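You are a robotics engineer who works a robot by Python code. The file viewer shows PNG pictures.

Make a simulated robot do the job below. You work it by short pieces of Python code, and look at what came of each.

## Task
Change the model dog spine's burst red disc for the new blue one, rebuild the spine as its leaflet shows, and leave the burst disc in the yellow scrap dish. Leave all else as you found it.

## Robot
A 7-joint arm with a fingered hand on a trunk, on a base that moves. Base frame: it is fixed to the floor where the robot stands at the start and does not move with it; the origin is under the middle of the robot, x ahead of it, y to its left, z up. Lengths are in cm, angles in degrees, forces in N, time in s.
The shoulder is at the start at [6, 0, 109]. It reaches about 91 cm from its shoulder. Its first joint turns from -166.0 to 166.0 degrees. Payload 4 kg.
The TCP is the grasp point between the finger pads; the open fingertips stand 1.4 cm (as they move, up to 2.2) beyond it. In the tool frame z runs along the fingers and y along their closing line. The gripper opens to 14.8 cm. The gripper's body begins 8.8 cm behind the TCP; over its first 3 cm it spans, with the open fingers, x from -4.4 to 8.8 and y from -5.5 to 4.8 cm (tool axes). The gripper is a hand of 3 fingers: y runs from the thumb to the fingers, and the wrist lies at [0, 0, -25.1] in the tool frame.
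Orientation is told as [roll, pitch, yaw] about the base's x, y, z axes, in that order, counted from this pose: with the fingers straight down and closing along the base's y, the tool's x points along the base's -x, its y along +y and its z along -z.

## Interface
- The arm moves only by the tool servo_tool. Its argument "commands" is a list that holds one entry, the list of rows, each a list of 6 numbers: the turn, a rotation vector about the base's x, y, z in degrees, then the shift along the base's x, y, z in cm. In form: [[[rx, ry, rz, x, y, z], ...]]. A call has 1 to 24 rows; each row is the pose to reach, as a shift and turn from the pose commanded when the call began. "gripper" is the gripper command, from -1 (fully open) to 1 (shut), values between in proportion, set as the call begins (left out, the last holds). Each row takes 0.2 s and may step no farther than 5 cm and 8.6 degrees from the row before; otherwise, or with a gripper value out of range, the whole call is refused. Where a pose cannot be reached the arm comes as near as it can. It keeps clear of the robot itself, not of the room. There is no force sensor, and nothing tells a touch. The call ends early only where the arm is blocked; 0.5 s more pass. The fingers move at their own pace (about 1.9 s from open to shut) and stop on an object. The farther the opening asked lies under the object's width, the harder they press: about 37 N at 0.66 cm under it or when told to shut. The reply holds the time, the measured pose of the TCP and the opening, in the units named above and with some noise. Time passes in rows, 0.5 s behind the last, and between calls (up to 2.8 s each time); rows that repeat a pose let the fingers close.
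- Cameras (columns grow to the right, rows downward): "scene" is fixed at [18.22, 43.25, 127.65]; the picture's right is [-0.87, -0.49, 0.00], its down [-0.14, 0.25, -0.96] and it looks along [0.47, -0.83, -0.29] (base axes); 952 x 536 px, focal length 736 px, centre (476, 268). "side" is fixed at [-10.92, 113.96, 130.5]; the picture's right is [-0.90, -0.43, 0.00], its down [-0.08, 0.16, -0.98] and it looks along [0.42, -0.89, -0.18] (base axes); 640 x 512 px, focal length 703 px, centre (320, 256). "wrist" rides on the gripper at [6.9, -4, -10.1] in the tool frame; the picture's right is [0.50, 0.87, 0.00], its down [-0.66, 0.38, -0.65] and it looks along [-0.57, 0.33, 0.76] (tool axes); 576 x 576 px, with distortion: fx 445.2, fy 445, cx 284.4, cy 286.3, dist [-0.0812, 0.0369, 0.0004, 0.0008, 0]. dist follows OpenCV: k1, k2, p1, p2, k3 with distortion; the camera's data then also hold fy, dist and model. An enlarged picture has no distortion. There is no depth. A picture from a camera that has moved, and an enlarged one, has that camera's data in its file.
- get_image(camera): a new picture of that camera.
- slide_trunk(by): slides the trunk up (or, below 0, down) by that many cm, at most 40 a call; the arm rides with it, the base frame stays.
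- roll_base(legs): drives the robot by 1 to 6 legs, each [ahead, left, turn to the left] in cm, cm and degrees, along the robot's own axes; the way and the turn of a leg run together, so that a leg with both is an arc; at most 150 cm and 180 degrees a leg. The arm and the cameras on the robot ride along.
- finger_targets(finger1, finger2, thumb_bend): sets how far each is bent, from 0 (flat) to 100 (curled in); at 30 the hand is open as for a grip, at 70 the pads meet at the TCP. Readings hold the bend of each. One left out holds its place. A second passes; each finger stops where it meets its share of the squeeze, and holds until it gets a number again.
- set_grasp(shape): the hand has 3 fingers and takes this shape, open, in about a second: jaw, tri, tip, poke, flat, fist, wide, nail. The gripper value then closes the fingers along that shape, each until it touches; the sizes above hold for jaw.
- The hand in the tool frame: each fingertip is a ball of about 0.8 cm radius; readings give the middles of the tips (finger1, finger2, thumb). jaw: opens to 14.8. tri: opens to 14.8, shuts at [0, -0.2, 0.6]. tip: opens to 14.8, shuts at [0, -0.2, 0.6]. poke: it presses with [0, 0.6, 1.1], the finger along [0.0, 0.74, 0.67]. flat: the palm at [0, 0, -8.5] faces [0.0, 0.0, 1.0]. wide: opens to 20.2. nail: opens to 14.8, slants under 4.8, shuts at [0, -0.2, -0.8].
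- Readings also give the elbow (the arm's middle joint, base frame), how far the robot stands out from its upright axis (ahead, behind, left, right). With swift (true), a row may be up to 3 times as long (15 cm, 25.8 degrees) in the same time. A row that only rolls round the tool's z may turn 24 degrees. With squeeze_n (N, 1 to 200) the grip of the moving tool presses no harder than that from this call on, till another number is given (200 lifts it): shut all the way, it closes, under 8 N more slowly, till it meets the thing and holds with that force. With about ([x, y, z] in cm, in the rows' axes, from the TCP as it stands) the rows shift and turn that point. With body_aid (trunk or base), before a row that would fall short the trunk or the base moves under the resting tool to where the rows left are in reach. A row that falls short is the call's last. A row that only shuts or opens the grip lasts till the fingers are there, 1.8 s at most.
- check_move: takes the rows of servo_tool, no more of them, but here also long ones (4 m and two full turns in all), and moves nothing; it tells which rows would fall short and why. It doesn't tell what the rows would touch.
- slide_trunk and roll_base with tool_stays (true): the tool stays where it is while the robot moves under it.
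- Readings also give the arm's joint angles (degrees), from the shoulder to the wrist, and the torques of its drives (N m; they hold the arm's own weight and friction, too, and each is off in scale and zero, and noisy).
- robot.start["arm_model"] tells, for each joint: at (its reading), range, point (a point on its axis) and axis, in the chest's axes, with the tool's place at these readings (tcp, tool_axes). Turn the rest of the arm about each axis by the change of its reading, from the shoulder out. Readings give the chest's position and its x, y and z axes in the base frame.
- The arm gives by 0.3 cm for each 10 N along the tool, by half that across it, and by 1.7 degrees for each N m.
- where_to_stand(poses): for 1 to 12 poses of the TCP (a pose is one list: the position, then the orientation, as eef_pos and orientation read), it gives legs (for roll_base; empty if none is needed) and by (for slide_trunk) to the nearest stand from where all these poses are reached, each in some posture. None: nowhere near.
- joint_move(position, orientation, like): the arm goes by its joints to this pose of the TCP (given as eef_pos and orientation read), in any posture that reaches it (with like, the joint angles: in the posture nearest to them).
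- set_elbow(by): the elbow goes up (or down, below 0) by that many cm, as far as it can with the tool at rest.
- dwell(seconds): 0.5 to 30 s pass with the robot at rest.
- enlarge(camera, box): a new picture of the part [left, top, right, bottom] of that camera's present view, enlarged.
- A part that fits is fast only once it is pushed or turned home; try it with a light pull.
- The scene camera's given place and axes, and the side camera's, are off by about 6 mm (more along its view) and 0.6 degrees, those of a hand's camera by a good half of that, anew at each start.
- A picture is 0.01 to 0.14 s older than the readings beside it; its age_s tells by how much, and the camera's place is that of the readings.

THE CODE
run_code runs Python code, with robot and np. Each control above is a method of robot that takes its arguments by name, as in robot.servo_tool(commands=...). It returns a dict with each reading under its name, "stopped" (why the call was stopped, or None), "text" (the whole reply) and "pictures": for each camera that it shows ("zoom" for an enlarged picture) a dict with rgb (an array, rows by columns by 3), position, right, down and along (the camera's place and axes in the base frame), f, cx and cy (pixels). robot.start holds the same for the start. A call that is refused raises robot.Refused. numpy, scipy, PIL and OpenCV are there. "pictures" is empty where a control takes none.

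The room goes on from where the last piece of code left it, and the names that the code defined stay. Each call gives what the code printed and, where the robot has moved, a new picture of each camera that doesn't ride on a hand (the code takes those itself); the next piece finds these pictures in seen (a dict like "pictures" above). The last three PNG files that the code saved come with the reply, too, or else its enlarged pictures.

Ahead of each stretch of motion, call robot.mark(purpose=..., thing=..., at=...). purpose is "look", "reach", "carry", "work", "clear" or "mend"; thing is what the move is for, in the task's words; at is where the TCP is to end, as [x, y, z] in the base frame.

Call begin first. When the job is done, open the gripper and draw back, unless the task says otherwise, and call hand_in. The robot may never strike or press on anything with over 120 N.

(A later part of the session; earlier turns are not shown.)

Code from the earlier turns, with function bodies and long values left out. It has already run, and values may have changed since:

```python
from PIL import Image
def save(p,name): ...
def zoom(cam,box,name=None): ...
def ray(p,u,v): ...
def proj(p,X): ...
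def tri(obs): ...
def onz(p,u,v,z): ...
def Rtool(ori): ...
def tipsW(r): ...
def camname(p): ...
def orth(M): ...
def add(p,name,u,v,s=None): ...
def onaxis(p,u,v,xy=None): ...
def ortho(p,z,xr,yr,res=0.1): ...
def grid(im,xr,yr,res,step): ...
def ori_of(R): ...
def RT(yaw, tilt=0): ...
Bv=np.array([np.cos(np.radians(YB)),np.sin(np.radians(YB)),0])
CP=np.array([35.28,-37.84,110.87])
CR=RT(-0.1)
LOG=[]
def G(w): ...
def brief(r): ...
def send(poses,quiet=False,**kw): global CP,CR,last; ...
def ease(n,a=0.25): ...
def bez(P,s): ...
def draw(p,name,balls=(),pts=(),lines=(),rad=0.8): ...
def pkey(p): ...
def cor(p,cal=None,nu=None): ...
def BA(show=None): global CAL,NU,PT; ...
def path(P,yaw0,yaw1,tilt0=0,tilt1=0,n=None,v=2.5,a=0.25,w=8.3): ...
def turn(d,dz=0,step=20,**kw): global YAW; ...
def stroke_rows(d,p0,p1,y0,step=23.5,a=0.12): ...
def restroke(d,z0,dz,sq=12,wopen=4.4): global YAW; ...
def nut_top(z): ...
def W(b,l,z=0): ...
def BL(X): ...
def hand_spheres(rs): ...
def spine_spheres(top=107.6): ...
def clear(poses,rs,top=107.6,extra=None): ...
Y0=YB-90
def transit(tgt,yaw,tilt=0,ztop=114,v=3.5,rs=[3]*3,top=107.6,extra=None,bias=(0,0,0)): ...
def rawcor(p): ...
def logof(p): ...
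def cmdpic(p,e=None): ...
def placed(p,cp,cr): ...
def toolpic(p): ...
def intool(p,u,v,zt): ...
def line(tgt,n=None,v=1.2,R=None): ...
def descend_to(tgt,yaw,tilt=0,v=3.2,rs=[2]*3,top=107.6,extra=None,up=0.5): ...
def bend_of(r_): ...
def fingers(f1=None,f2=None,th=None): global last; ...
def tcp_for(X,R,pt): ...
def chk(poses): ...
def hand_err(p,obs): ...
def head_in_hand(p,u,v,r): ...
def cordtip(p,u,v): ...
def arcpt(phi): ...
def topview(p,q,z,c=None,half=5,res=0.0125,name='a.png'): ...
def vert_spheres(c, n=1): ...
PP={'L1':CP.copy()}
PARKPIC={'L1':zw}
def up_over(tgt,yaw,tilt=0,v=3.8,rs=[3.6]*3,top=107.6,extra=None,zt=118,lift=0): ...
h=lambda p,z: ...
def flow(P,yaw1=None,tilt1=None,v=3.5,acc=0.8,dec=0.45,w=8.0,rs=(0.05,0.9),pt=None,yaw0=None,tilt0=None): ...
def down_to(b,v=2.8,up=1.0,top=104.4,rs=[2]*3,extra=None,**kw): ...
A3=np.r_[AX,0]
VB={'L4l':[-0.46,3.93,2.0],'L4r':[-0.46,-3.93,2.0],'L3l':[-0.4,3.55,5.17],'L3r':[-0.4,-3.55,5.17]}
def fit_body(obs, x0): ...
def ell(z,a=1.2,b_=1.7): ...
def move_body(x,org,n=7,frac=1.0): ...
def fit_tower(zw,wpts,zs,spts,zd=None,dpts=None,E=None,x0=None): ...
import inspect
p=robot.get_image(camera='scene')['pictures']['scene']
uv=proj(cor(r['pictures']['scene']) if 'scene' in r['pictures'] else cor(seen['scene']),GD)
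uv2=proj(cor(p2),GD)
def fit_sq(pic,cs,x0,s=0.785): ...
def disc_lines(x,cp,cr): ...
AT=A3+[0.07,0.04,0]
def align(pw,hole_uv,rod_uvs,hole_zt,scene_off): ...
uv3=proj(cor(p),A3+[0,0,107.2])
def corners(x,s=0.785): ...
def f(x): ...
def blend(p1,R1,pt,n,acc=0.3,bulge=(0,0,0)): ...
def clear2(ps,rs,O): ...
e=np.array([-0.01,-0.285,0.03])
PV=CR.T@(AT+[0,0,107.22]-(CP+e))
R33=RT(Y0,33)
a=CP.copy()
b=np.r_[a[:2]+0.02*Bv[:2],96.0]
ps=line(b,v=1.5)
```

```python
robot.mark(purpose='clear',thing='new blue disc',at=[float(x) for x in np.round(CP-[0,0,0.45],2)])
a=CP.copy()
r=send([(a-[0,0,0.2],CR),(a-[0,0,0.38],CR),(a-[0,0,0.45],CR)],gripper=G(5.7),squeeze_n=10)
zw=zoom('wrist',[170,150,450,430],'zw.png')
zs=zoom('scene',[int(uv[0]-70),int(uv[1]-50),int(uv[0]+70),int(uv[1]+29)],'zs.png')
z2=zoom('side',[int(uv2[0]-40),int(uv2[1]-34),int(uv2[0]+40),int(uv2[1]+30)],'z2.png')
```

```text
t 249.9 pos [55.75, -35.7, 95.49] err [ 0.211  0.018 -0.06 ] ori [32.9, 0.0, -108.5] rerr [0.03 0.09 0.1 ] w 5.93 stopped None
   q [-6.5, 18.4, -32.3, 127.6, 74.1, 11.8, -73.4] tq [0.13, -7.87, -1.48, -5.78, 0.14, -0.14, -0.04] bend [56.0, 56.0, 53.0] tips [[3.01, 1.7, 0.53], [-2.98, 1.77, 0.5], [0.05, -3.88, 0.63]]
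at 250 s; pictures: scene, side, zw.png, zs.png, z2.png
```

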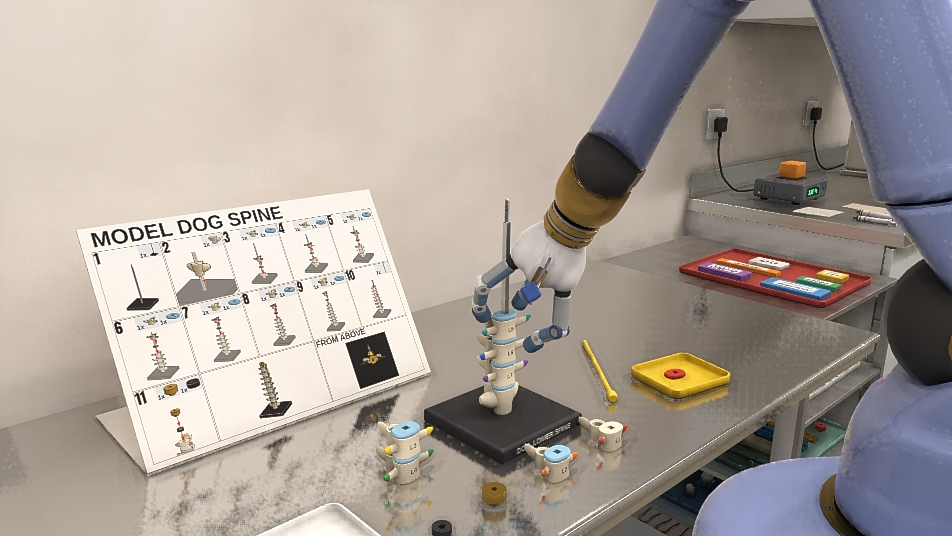

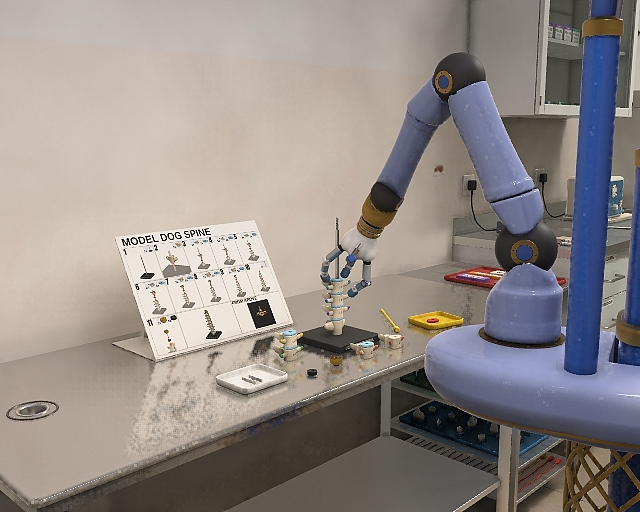

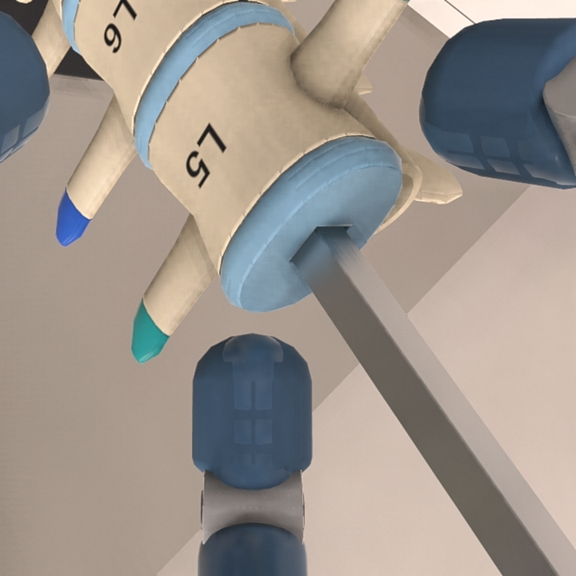

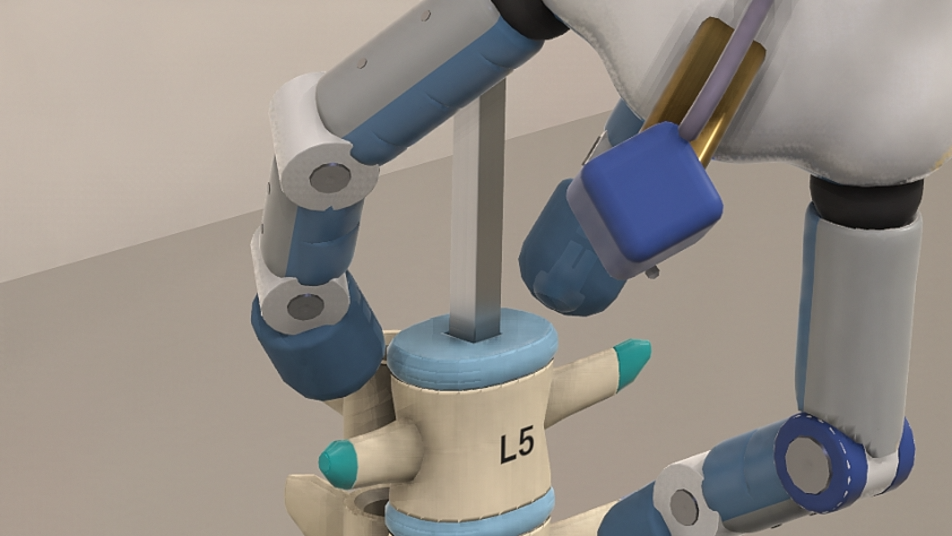

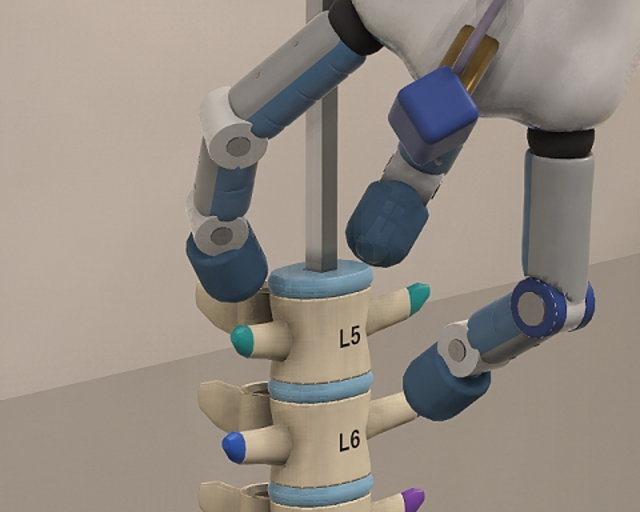

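```python
print(PP['L4'])
TW=np.array(PP['L4'] if np.ndim(PP['L4'][0])==0 else PP['L4'][0],float)
a=CP.copy();b=TW+[0,0,0.15]
P=[a,a-3*Bv+[0,0,2],a-14*Bv+[0,0,4],W(51,-6,103),h(b,102),h(b,94),h(b,87),b]
ps=flow(P,yaw1=Y0,tilt1=0,v=3.6,acc=0.6,dec=0.35,rs=(0.16,0.68))
clear(ps,[3.7]*3,95.4)
for pp,R in ps: print(np.round(BL(pp)-np.r_[BL(TW)[:2],0],1),np.round(ori_of(R)[0]),end=' | ')
chk(ps)
Image.fromarray(PARKPIC['L4']['rgb']).save('a.png')
```

```text
[ 60.976 -19.466  81.83 ]
clear spine [1.2 1.7 2.5 4.  5.5 6.3 6.5 6.3 5.6 5.7 5.9 6.  6.2 6.3 6.3 6.3 6.4 6.4] min over table 0.48
[ -0.5 -17.1  95.9] 33.0 | [ -1.6 -17.1  96.4] 33.0 | [ -3.3 -16.8  97. ] 33.0 | [ -5.4 -16.1  97.9] 33.0 | [ -7.5 -14.3  99. ] 30.0 | [ -8.2 -11.   99.9] 24.0 | [-7.1 -7.6 99.8] 17.0 | [-5.2 -4.8 98.8] 10.0 | [-3.3 -2.6 96.8] 4.0 | [-1.7 -1.3 94.4] 0.0 | [-0.8 -0.6 91.8] 0.0 | [-0.3 -0.2 89.4] 0.0 | [-0.1 -0.1 87.3] 0.0 | [-0.  -0.  85.6] 0.0 | [-0.  -0.  84.2] 0.0 | [-0.  -0.  83.1] 0.0 | [-0.  -0.  82.4] 0.0 | [ 0.  0. 82.] 0.0 | every row is in reach
fingertips at the last pose, as now bent (base frame): [[63.6, -17.3, 81.3], [61.7, -22.9, 81.4], [57.3, -18.3, 81.3]]
at 250 s; pictures: scene, side, a.png
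```

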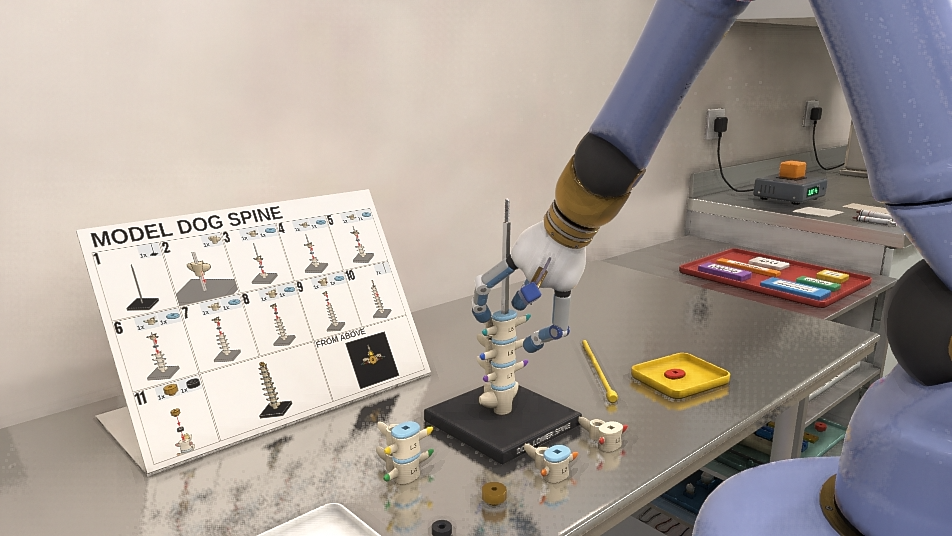

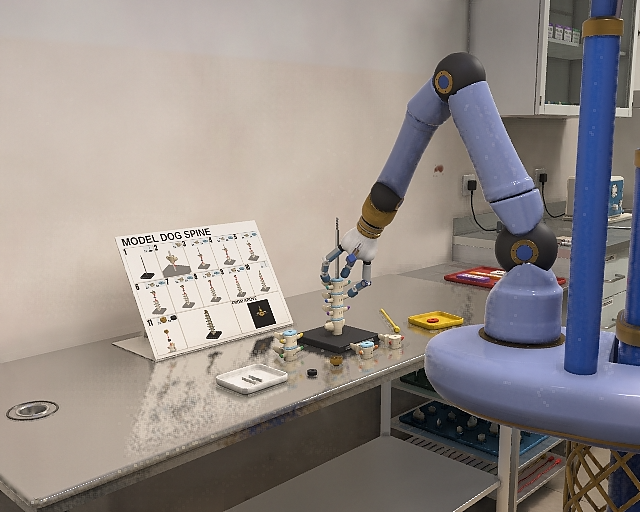

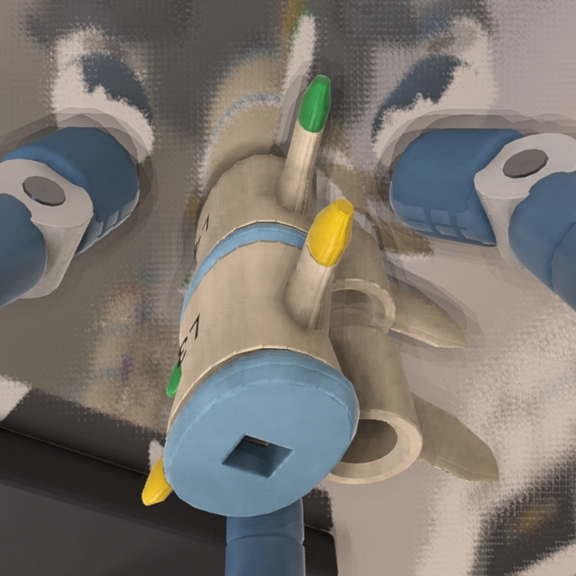

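```python
robot.mark(purpose='reach',thing='vertebrae L4 and L3 with their discs',at=[float(x) for x in np.round(TW,2)])
r=send(ps);TILT=0
zw=zoom('wrist',[110,70,510,470],'zw.png')
uvT=proj(cor(p),h(TW,83.5))
zs=zoom('scene',[int(uvT[0]-80),int(uvT[1]-45),int(uvT[0]+80),int(uvT[1]+45)],'zs.png')
```

```text
t 253.9 pos [61.06, -19.6, 81.93] err [ 0.084 -0.134 -0.05 ] ori [0.0, 0.2, -108.4] rerr [ 0.19 -0.06  0.2 ] w 5.6 stopped None
   q [-24.0, 53.6, -37.4, 93.1, 41.5, 47.9, -12.5] tq [-0.12, -12.9, -3.49, -4.53, 0.04, -0.02, -0.02] bend [55.0, 55.0, 55.0] tips [[3.06, 1.77, 0.57], [-3.17, 1.74, 0.58], [0.09, -3.67, 0.58]]
at 254 s; pictures: scene, side, zw.png, zs.png
```

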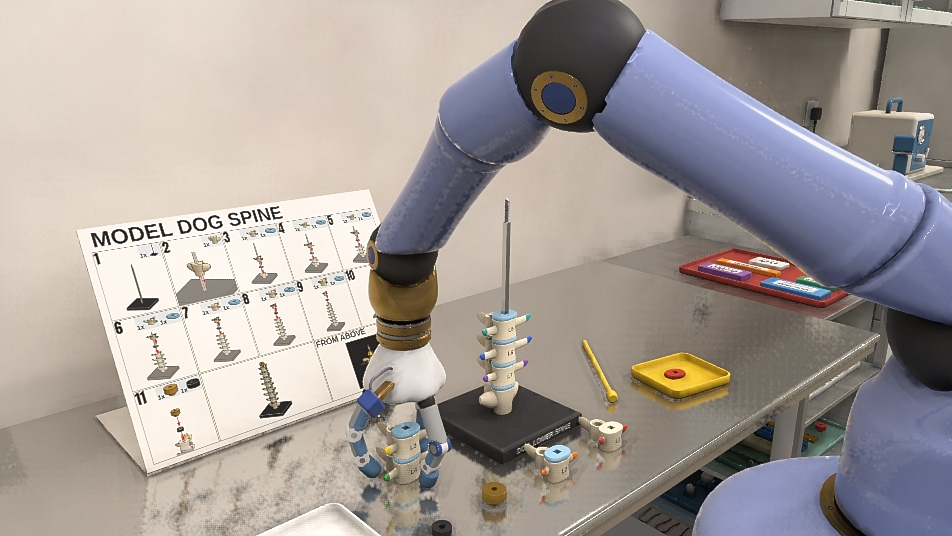

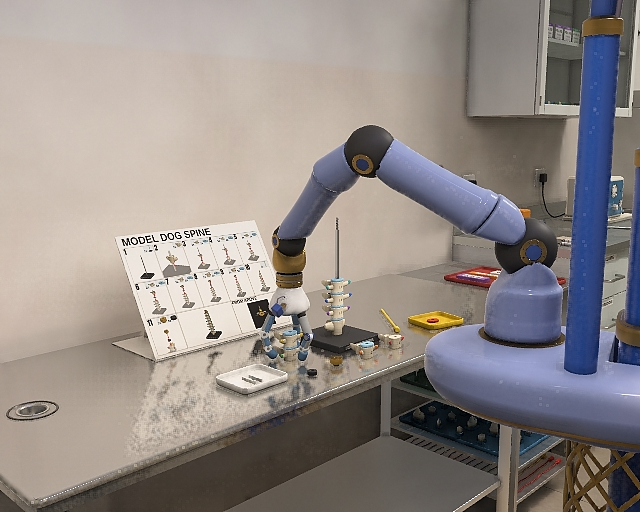

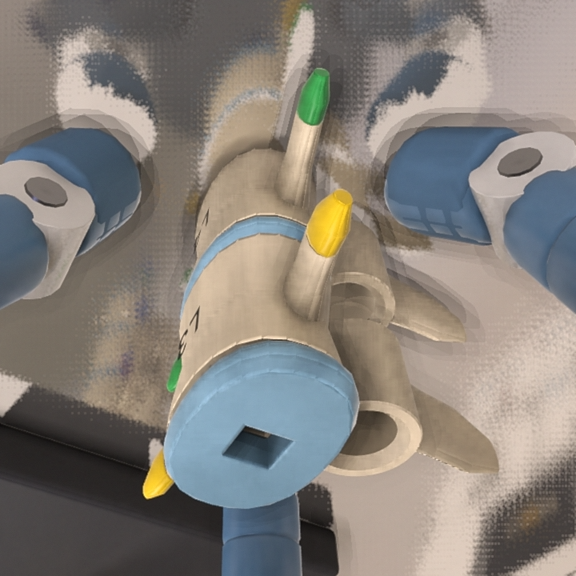

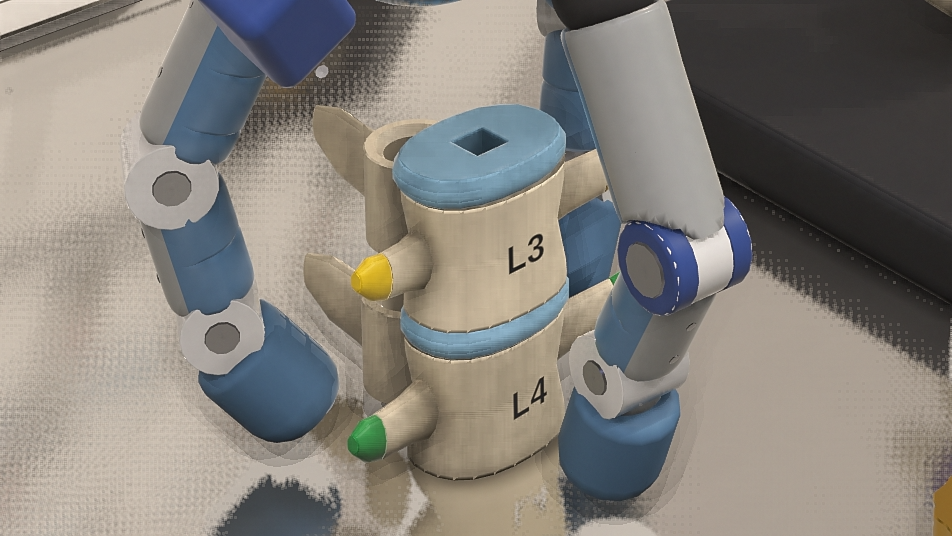

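```python
zt6=zoom('wrist',[230,320,350,440],'zw6.png')
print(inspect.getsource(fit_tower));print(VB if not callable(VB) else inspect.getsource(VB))
fit_sq(zw,[(244,426),(294,442),(270,470),(221,454)],[0,-0.4,-4.4,0,0,0])
```

```text
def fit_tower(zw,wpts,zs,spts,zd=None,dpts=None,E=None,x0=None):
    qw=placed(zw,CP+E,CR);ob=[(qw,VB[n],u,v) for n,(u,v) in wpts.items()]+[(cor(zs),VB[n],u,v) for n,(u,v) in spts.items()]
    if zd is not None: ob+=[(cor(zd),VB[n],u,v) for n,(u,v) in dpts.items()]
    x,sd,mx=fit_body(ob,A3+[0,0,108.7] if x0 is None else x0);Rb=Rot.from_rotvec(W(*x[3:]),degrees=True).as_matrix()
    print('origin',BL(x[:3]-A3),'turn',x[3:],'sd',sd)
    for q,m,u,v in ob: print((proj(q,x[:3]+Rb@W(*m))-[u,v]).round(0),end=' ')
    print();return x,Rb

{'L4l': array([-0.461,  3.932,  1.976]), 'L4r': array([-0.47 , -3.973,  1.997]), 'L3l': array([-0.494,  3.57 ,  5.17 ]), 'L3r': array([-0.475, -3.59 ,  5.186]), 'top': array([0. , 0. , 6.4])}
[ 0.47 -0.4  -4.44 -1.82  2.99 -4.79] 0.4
at 254 s; pictures: zw6.png
```

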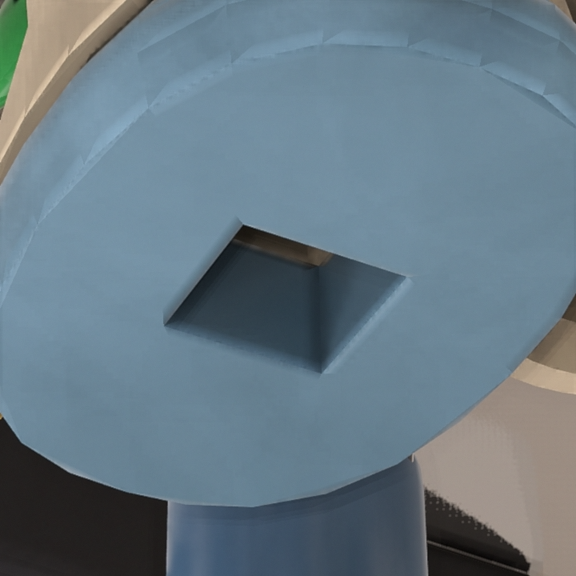

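```python
fit_sq(zt6,[(240,218),(411,277),(323,375),(163,323)],[0,-0.4,-4.4,0,0,0])
for n,(u,v),zz in(('L4l',(320,71),81.98),('L3l',(342,193),85.17),('L3r',(148,497),85.19)):
    print(n,intool(zw,u,v,82.0-zz).round(2))
q=placed(zw,CP+[0,-0.3,0.02],CR)
topview(zw,q,86.4,c=BL(CP+[0,-0.3,0])[:2],half=3,res=0.01,name='a.png')
topview(zw,q,80.0,c=BL(CP+[0,-0.3,0])[:2],half=5,res=0.0125,name='b.png')
topview(zs,cor(zs),80.0,c=BL(CP+[0,-0.3,0])[:2],half=5,res=0.0125,name='c.png')
qs=cor(zs);print(BL(onz(qs,479,141,86.4))-BL(CP+[0,-0.3,0]))
```

```text
[ 0.45 -0.38 -4.4  -1.89  0.19 -3.82] 1.18
L4l [ 4.23 -1.42  0.02]
L3l [ 3.95 -1.22 -3.17]
L3r [-3.34 -0.6  -3.19]
[-0.281  0.359  4.42 ]
at 254 s; pictures: a.png, b.png, c.png
```

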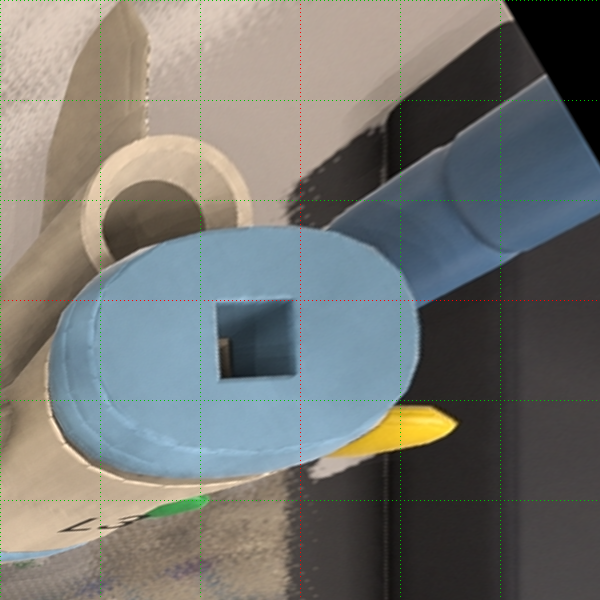

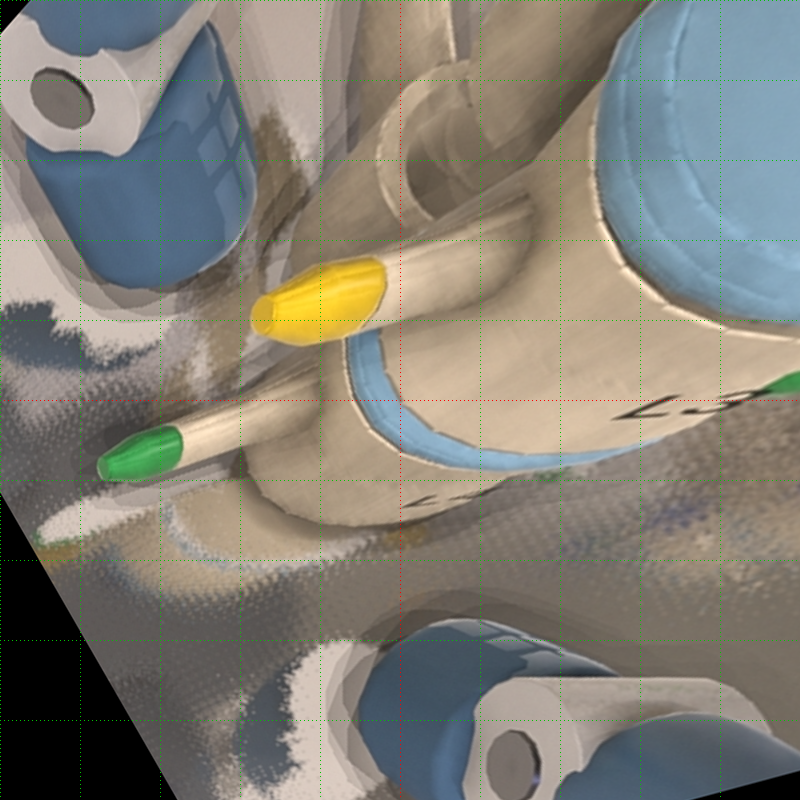

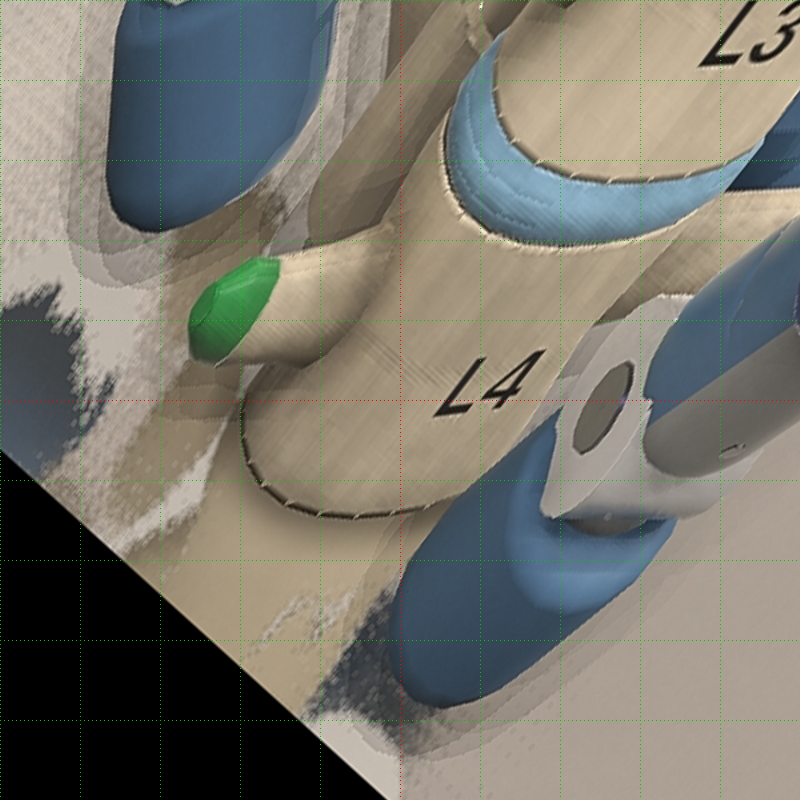

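```python
L4c=CP+CR@np.array([0.28,-0.37,0]);YT=Y0+7.5;R7=RT(YT,0)
tg=L4c+R7@np.array([0,0.47,0.08])
r=send(line(tg,n=2,R=R7));YAW=YT
r=fingers(66,66,64.5)
zw=zoom('wrist',[110,70,510,470],'zw.png')
zs=zoom('scene',[int(uvT[0]-80),int(uvT[1]-45),int(uvT[0]+80),int(uvT[1]+45)],'zs.png')
```

```text
t 254.6 pos [61.24, -19.38, 81.87] err [ 0.064 -0.207 -0.03 ] ori [0.0, 0.2, -101.1] rerr [ 0.2  -0.04  0.  ] w 5.6 stopped None
   q [-23.1, 53.2, -35.7, 92.7, 39.7, 47.3, -18.4] tq [0.04, -12.63, -3.27, -5.19, -0.04, 0.06, -0.04] bend [55.0, 55.0, 55.0] tips [[3.06, 1.77, 0.57], [-3.17, 1.74, 0.58], [0.09, -3.67, 0.58]]
t 255.9 pos [61.22, -19.35, 81.84] err [ 0.044 -0.177 -0.06 ] ori [-0.1, 0.2, -101.3] rerr [ 0.22  0.06 -0.2 ] w 2.23 stopped None
   q [-23.1, 53.3, -35.7, 92.7, 39.7, 47.3, -18.3] tq [0.29, -12.32, -3.17, -5.18, 0.11, -0.01, -0.05] bend [61.0, 61.0, 64.0] tips [[1.96, 1.23, 0.81], [-2.12, 1.16, 0.81], [0.04, -2.01, 0.63]]
at 256 s; pictures: scene, side, zw.png, zs.png
```

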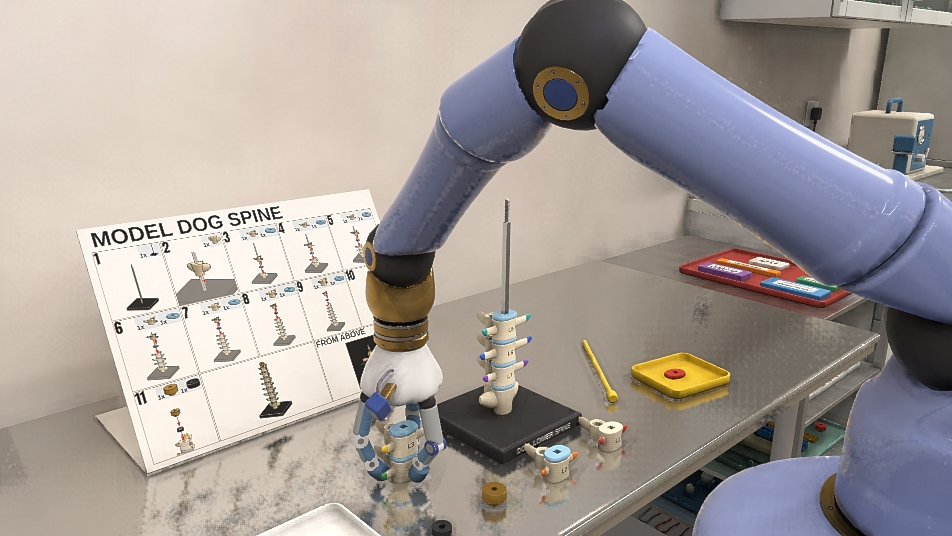

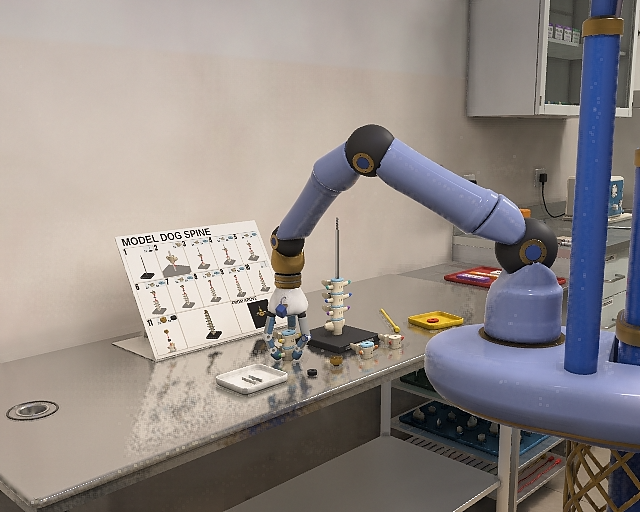

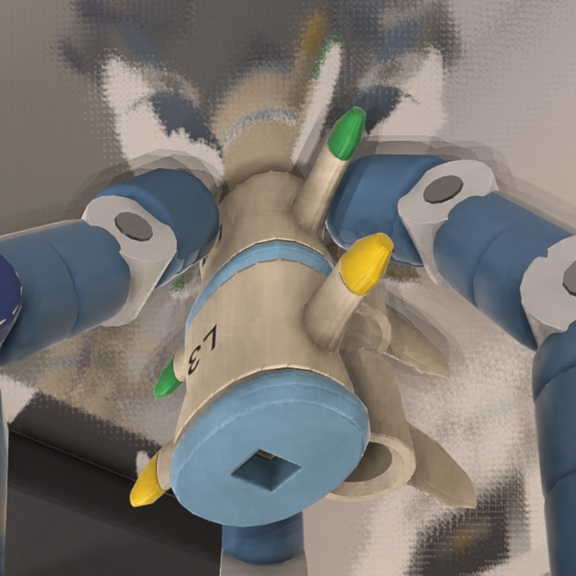

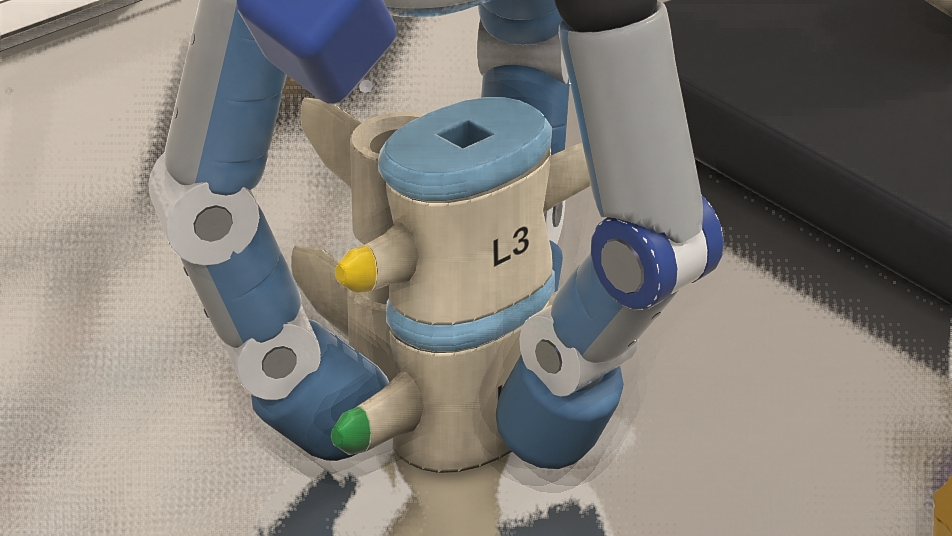

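```python
r=fingers(66,66,62.3)
zw=zoom('wrist',[110,70,510,470],'zw.png')
zs=zoom('scene',[int(uvT[0]-80),int(uvT[1]-45),int(uvT[0]+80),int(uvT[1]+45)],'zs.png')
```

```text
t 257.3 pos [61.24, -19.35, 81.83] err [ 0.064 -0.177 -0.07 ] ori [-0.1, 0.2, -101.3] rerr [ 0.22  0.06 -0.2 ] w 2.09 stopped None
   q [-23.1, 53.3, -35.6, 92.6, 39.7, 47.3, -18.3] tq [0.33, -12.65, -3.23, -4.58, 0.05, 0.05, -0.09] bend [65.0, 64.0, 61.0] tips [[1.65, 0.72, 0.63], [-1.63, 0.9, 0.66], [0.03, -2.5, 0.57]]
at 257 s; pictures: scene, side, zw.png, zs.png
```

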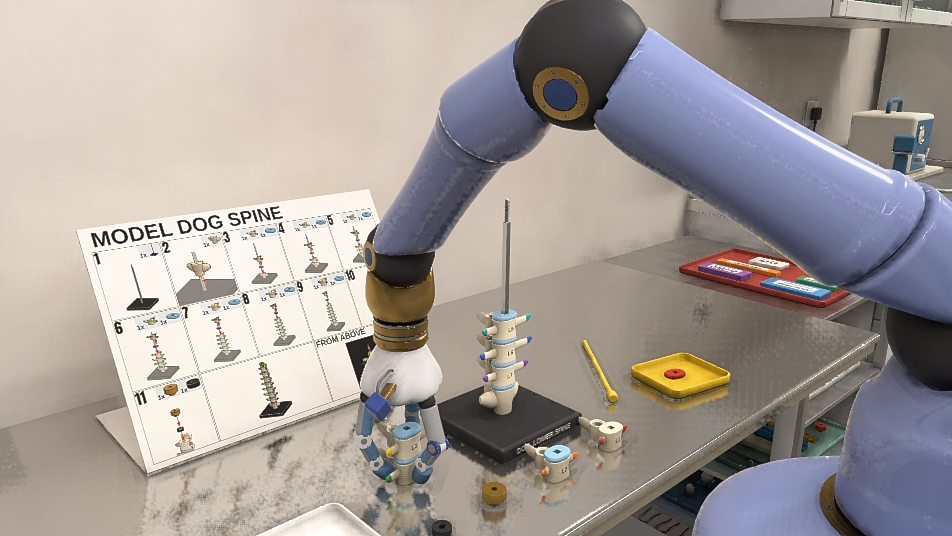

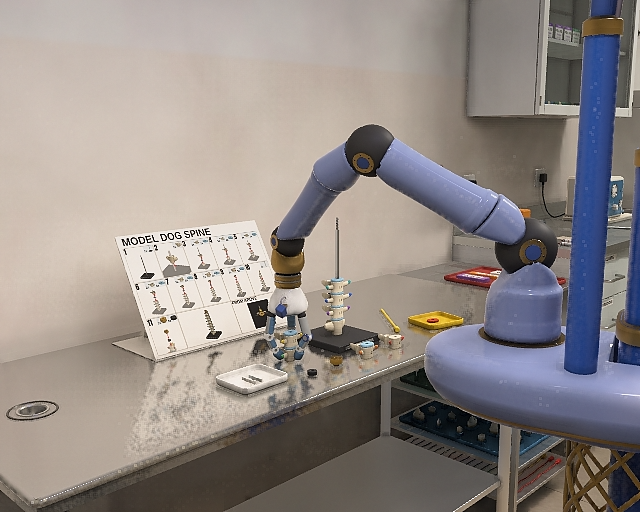

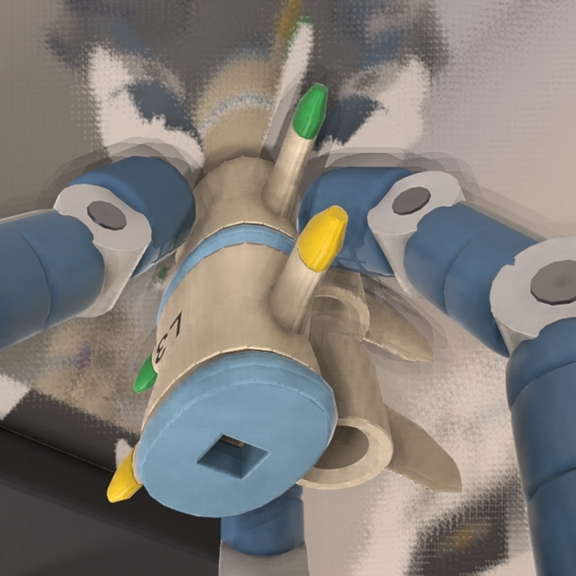

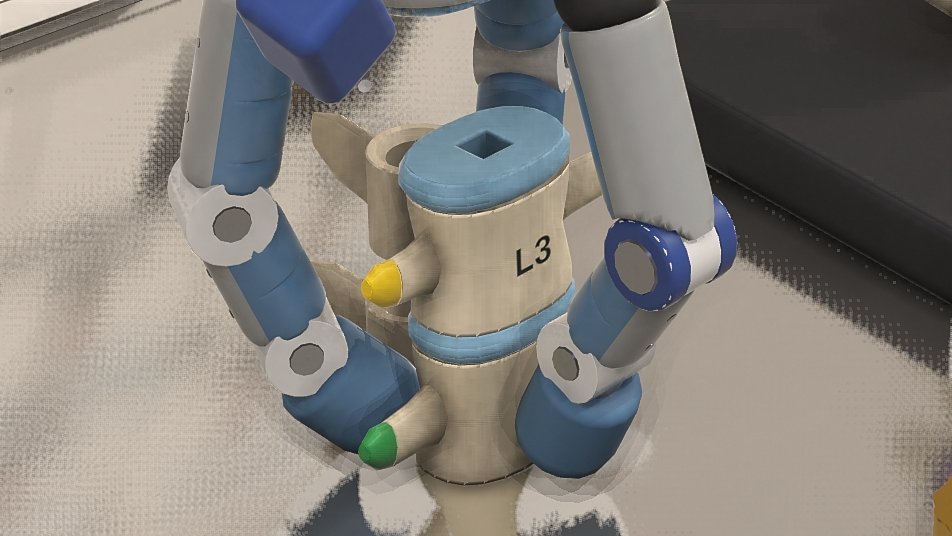

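```python
fit_sq(zw,[(223,434),(269,451),(245,479),(197,462)],[0,-0.4,-4.4,0,0,0])
for n,(u,v),zz in(('L4l',(319,85),81.98),('L3l',(338,208),85.17),('L3r',(113,499),85.19)):
    print(n,intool(zw,u,v,81.92-zz).round(2))
zf=zoom('wrist',[220,130,420,330],'zf.png')
for cp,cr,rd in LOG:
    if 120<rd['time_s']<168: print(round(rd['time_s'],1),np.round(BL(cp)-np.r_[BL(A3)[:2],0],2),np.round(ori_of(cr),1),rd['gripper_width'],rd['bend'],rd['fingertips'])
```

```text
[ 0.03 -0.54 -4.35 -1.47 -0.14 -0.73] 1.01
L4l [ 4.05 -1.33 -0.06]
L3l [ 3.79 -1.17 -3.25]
L3r [-3.62 -1.19 -3.27]
121.4 [ -5.5  -16.05  82.77] [-18.   -0.   31.4] 8.41 [66.0, 65.0, 30.0] [[1.43, 0.71, 0.61], [-1.54, 0.83, 0.64], [-0.01, -9.11, 0.33]]
122.6 [ -5.5  -16.05  81.72] [-18.   -0.   31.4] 8.47 [66.0, 66.0, 30.0] [[1.29, 0.83, 0.6], [-1.43, 0.77, 0.6], [-0.01, -9.11, 0.33]]
123.5 [ -5.5  -16.05  81.47] [-18.   -0.   31.4] 8.42 [66.0, 67.0, 30.0] [[1.43, 0.7, 0.65], [-1.3, 0.68, 0.69], [-0.01, -9.11, 0.33]]
124.2 [ -5.5  -16.05  81.77] [-18.   -0.   31.4] 8.51 [66.0, 66.0, 30.0] [[1.4, 0.79, 0.74], [-1.3, 0.68, 0.69], [-0.01, -9.11, 0.33]]
126.8 [ -5.5  -16.05  87.77] [-18.   -0.   31.4] 8.79 [60.0, 60.0, 30.0] [[2.28, 1.32, 0.59], [-2.35, 1.3, 0.58], [-0.01, -8.63, 0.46]]
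131.9 [ -0.1    0.28 111.5 ] [   0.     0.  -108.6] 5.92 [54.0, 54.0, 54.0] [[3.17, 1.96, 0.55], [-3.28, 1.92, 0.6], [-0.05, -3.8, 0.63]]
133.4 [ -0.16   0.3  106.82] [   0.     0.  -108.6] 5.92 [54.0, 54.0, 54.0] [[3.17, 1.96, 0.55], [-3.28, 1.92, 0.6], [-0.05, -3.8, 0.63]]
135.5 [ -0.16   0.3  106.82] [   0.     0.  -108.6] 2.42 [63.0, 63.0, 64.0] [[1.69, 1.0, 0.57], [-1.85, 1.11, 0.58], [-0.04, -1.76, 0.52]]
137.4 [ -0.16   0.3  113.42] [   0.     0.  -108.6] 2.32 [64.0, 63.0, 64.0] [[1.69, 1.0, 0.57], [-1.92, 1.14, 0.52], [-0.08, -1.77, 0.52]]
142.7 [-13.19  -5.57  81.78] [   0.     0.  -108.6] 2.33 [64.0, 63.0, 64.0] [[1.69, 1.0, 0.57], [-1.92, 1.14, 0.52], [-0.08, -1.77, 0.52]]
143.2 [-13.19  -5.57  81.7 ] [   0.     0.  -108.6] 2.4 [64.0, 63.0, 64.0] [[1.69, 1.0, 0.57], [-1.92, 1.14, 0.52], [0.03, -1.78, 0.5]]
144.6 [-13.19  -5.57  81.7 ] [   0.     0.  -108.6] 5.6 [55.0, 55.0, 55.0] [[3.03, 1.82, 0.58], [-3.08, 1.8, 0.64], [0.02, -3.56, 0.58]]
149.3 [ -0.17   0.28 103.62] [   0.     0.  -108.6] 5.6 [55.0, 55.0, 55.0] [[3.17, 1.84, 0.62], [-3.08, 1.8, 0.64], [0.02, -3.56, 0.58]]
149.8 [ -0.04   0.35 103.62] [   0.     0.  -108.6] 5.6 [55.0, 55.0, 55.0] [[3.17, 1.84, 0.62], [-3.08, 1.8, 0.64], [0.02, -3.56, 0.58]]
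151.5 [ -0.04   0.35 103.62] [   0.     0.  -108.6] 2.44 [63.0, 63.0, 64.0] [[1.85, 0.97, 0.57], [-1.78, 1.07, 0.62], [-0.04, -1.93, 0.63]]
154.2 [ -0.04   0.35 113.42] [   0.     0.  -108.6] 2.27 [64.0, 63.0, 64.0] [[1.65, 1.11, 0.5], [-1.88, 1.05, 0.65], [-0.02, -1.8, 0.53]]
158.6 [-13.19   4.43  81.68] [   0.     0.  -108.6] 2.33 [63.0, 63.0, 64.0] [[1.84, 1.0, 0.56], [-1.77, 1.04, 0.55], [-0.02, -1.8, 0.53]]
160.0 [-13.19   4.43  81.68] [   0.     0.  -108.6] 5.32 [56.0, 56.0, 56.0] [[3.0, 1.79, 0.59], [-3.04, 1.84, 0.65], [-0.01, -3.5, 0.64]]
161.3 [-13.1    4.36  88.43] [   0.4   -0.  -108.6] 5.35 [56.0, 56.0, 56.0] [[3.0, 1.79, 0.59], [-3.04, 1.84, 0.65], [-0.01, -3.5, 0.64]]
165.6 [  0.17   0.3  103.6 ] [  34.     0.  -108.6] 11.42 [56.0, 56.0, 21.0] [[2.91, 1.67, 0.65], [-2.92, 1.74, 0.57], [-0.02, -10.89, -1.0]]
167.6 [ 0.26  0.24 96.68] [  34.     0.  -108.6] 11.42 [56.0, 56.0, 21.0] [[2.91, 1.67, 0.65], [-2.92, 1.74, 0.57], [-0.02, -10.89, -1.0]]
167.9 [ 0.22  0.26 96.73] [  34.     0.  -108.6] 11.47 [56.0, 56.0, 22.0] [[2.91, 1.67, 0.65], [-2.92, 1.74, 0.57], [0.05, -10.89, -1.0]]
at 257 s; pictures: zf.png
```

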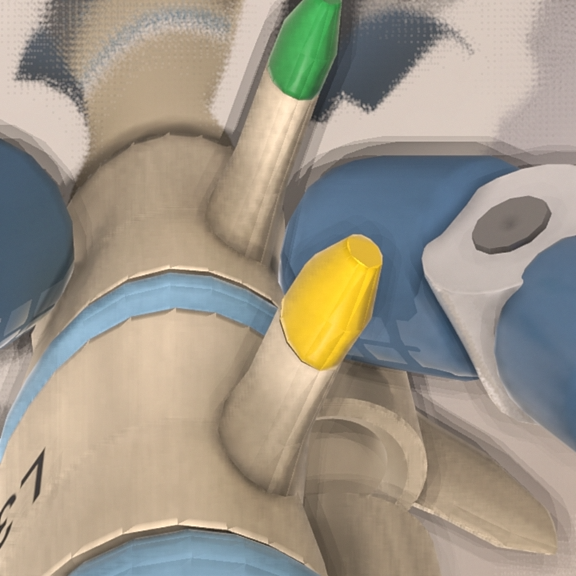

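```python
r=fingers(66.8,66.8,63.5)
zw=zoom('wrist',[110,70,510,470],'zw.png')
zs=zoom('scene',[int(uvT[0]-80),int(uvT[1]-45),int(uvT[0]+80),int(uvT[1]+45)],'zs.png')
```

```text
t 258.2 pos [61.22, -19.35, 81.87] err [ 0.044 -0.177 -0.03 ] ori [-0.1, 0.2, -101.3] rerr [ 0.22  0.06 -0.2 ] w 2.01 stopped None
   q [-23.2, 53.3, -35.7, 92.6, 39.7, 47.4, -18.2] tq [-0.09, -12.1, -3.5, -5.04, 0.03, -0.04, -0.01] bend [65.0, 63.0, 64.0] tips [[1.33, 1.14, 0.75], [-1.64, 0.97, 0.71], [-0.01, -2.22, 0.68]]
at 258 s; pictures: scene, side, zw.png, zs.png
```

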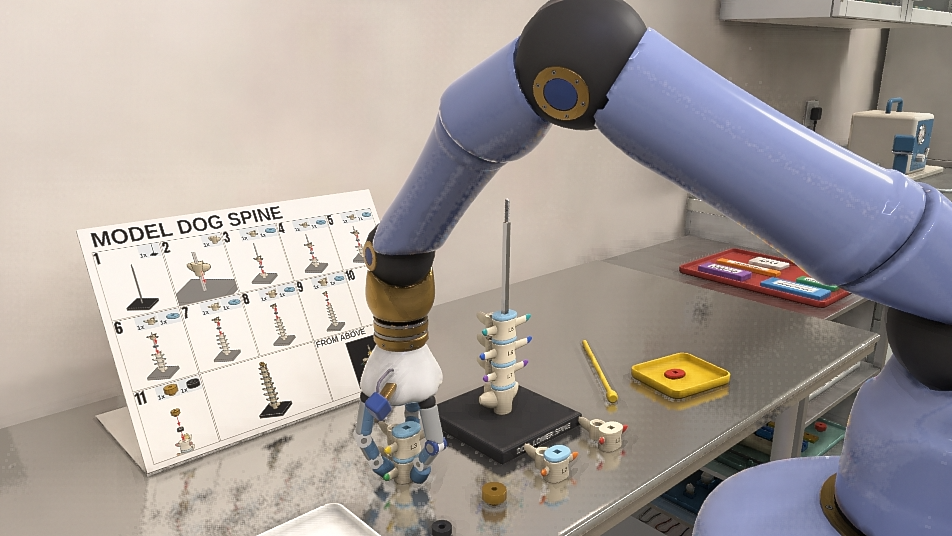

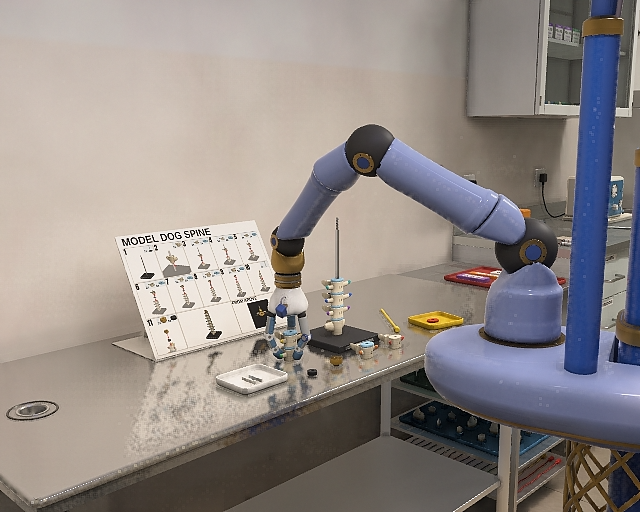

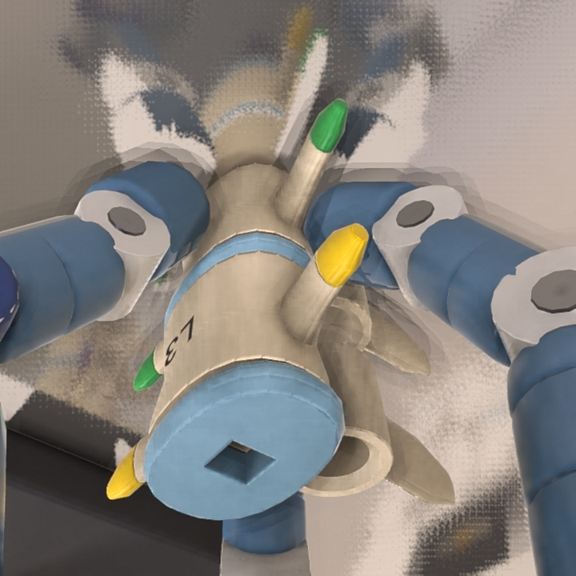

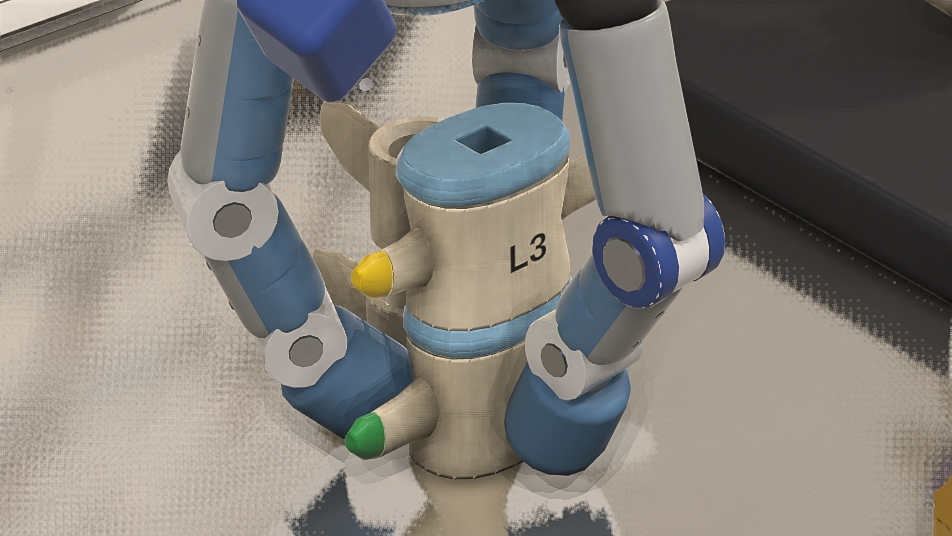

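```python
robot.mark(purpose='carry',thing='vertebrae L4 and L3 with their discs',at=[57.2,-36.2,96.7])
r=send(line(CP+[0,0,1.5],n=3))
zw=zoom('wrist',[110,70,510,470],'zw.png')
zs=zoom('scene',[int(uvT[0]-80),int(uvT[1]-55),int(uvT[0]+80),int(uvT[1]+35)],'zs.png')
zt6=zoom('wrist',[220,330,340,450],'zw6.png')
```

```text
t 259.2 pos [61.12, -19.21, 83.14] err [-0.056 -0.037 -0.26 ] ori [-0.1, 0.2, -101.3] rerr [ 0.22  0.06 -0.2 ] w 2.01 stopped None
   q [-23.8, 51.7, -36.4, 92.9, 38.7, 48.6, -17.5] tq [0.01, -12.78, -3.71, -5.41, -0.03, 0.2, 0.03] bend [65.0, 63.0, 64.0] tips [[1.33, 1.14, 0.75], [-1.62, 0.97, 0.78], [-0.01, -2.22, 0.68]]
at 259 s; pictures: scene, side, zw.png, zs.png, zw6.png
```

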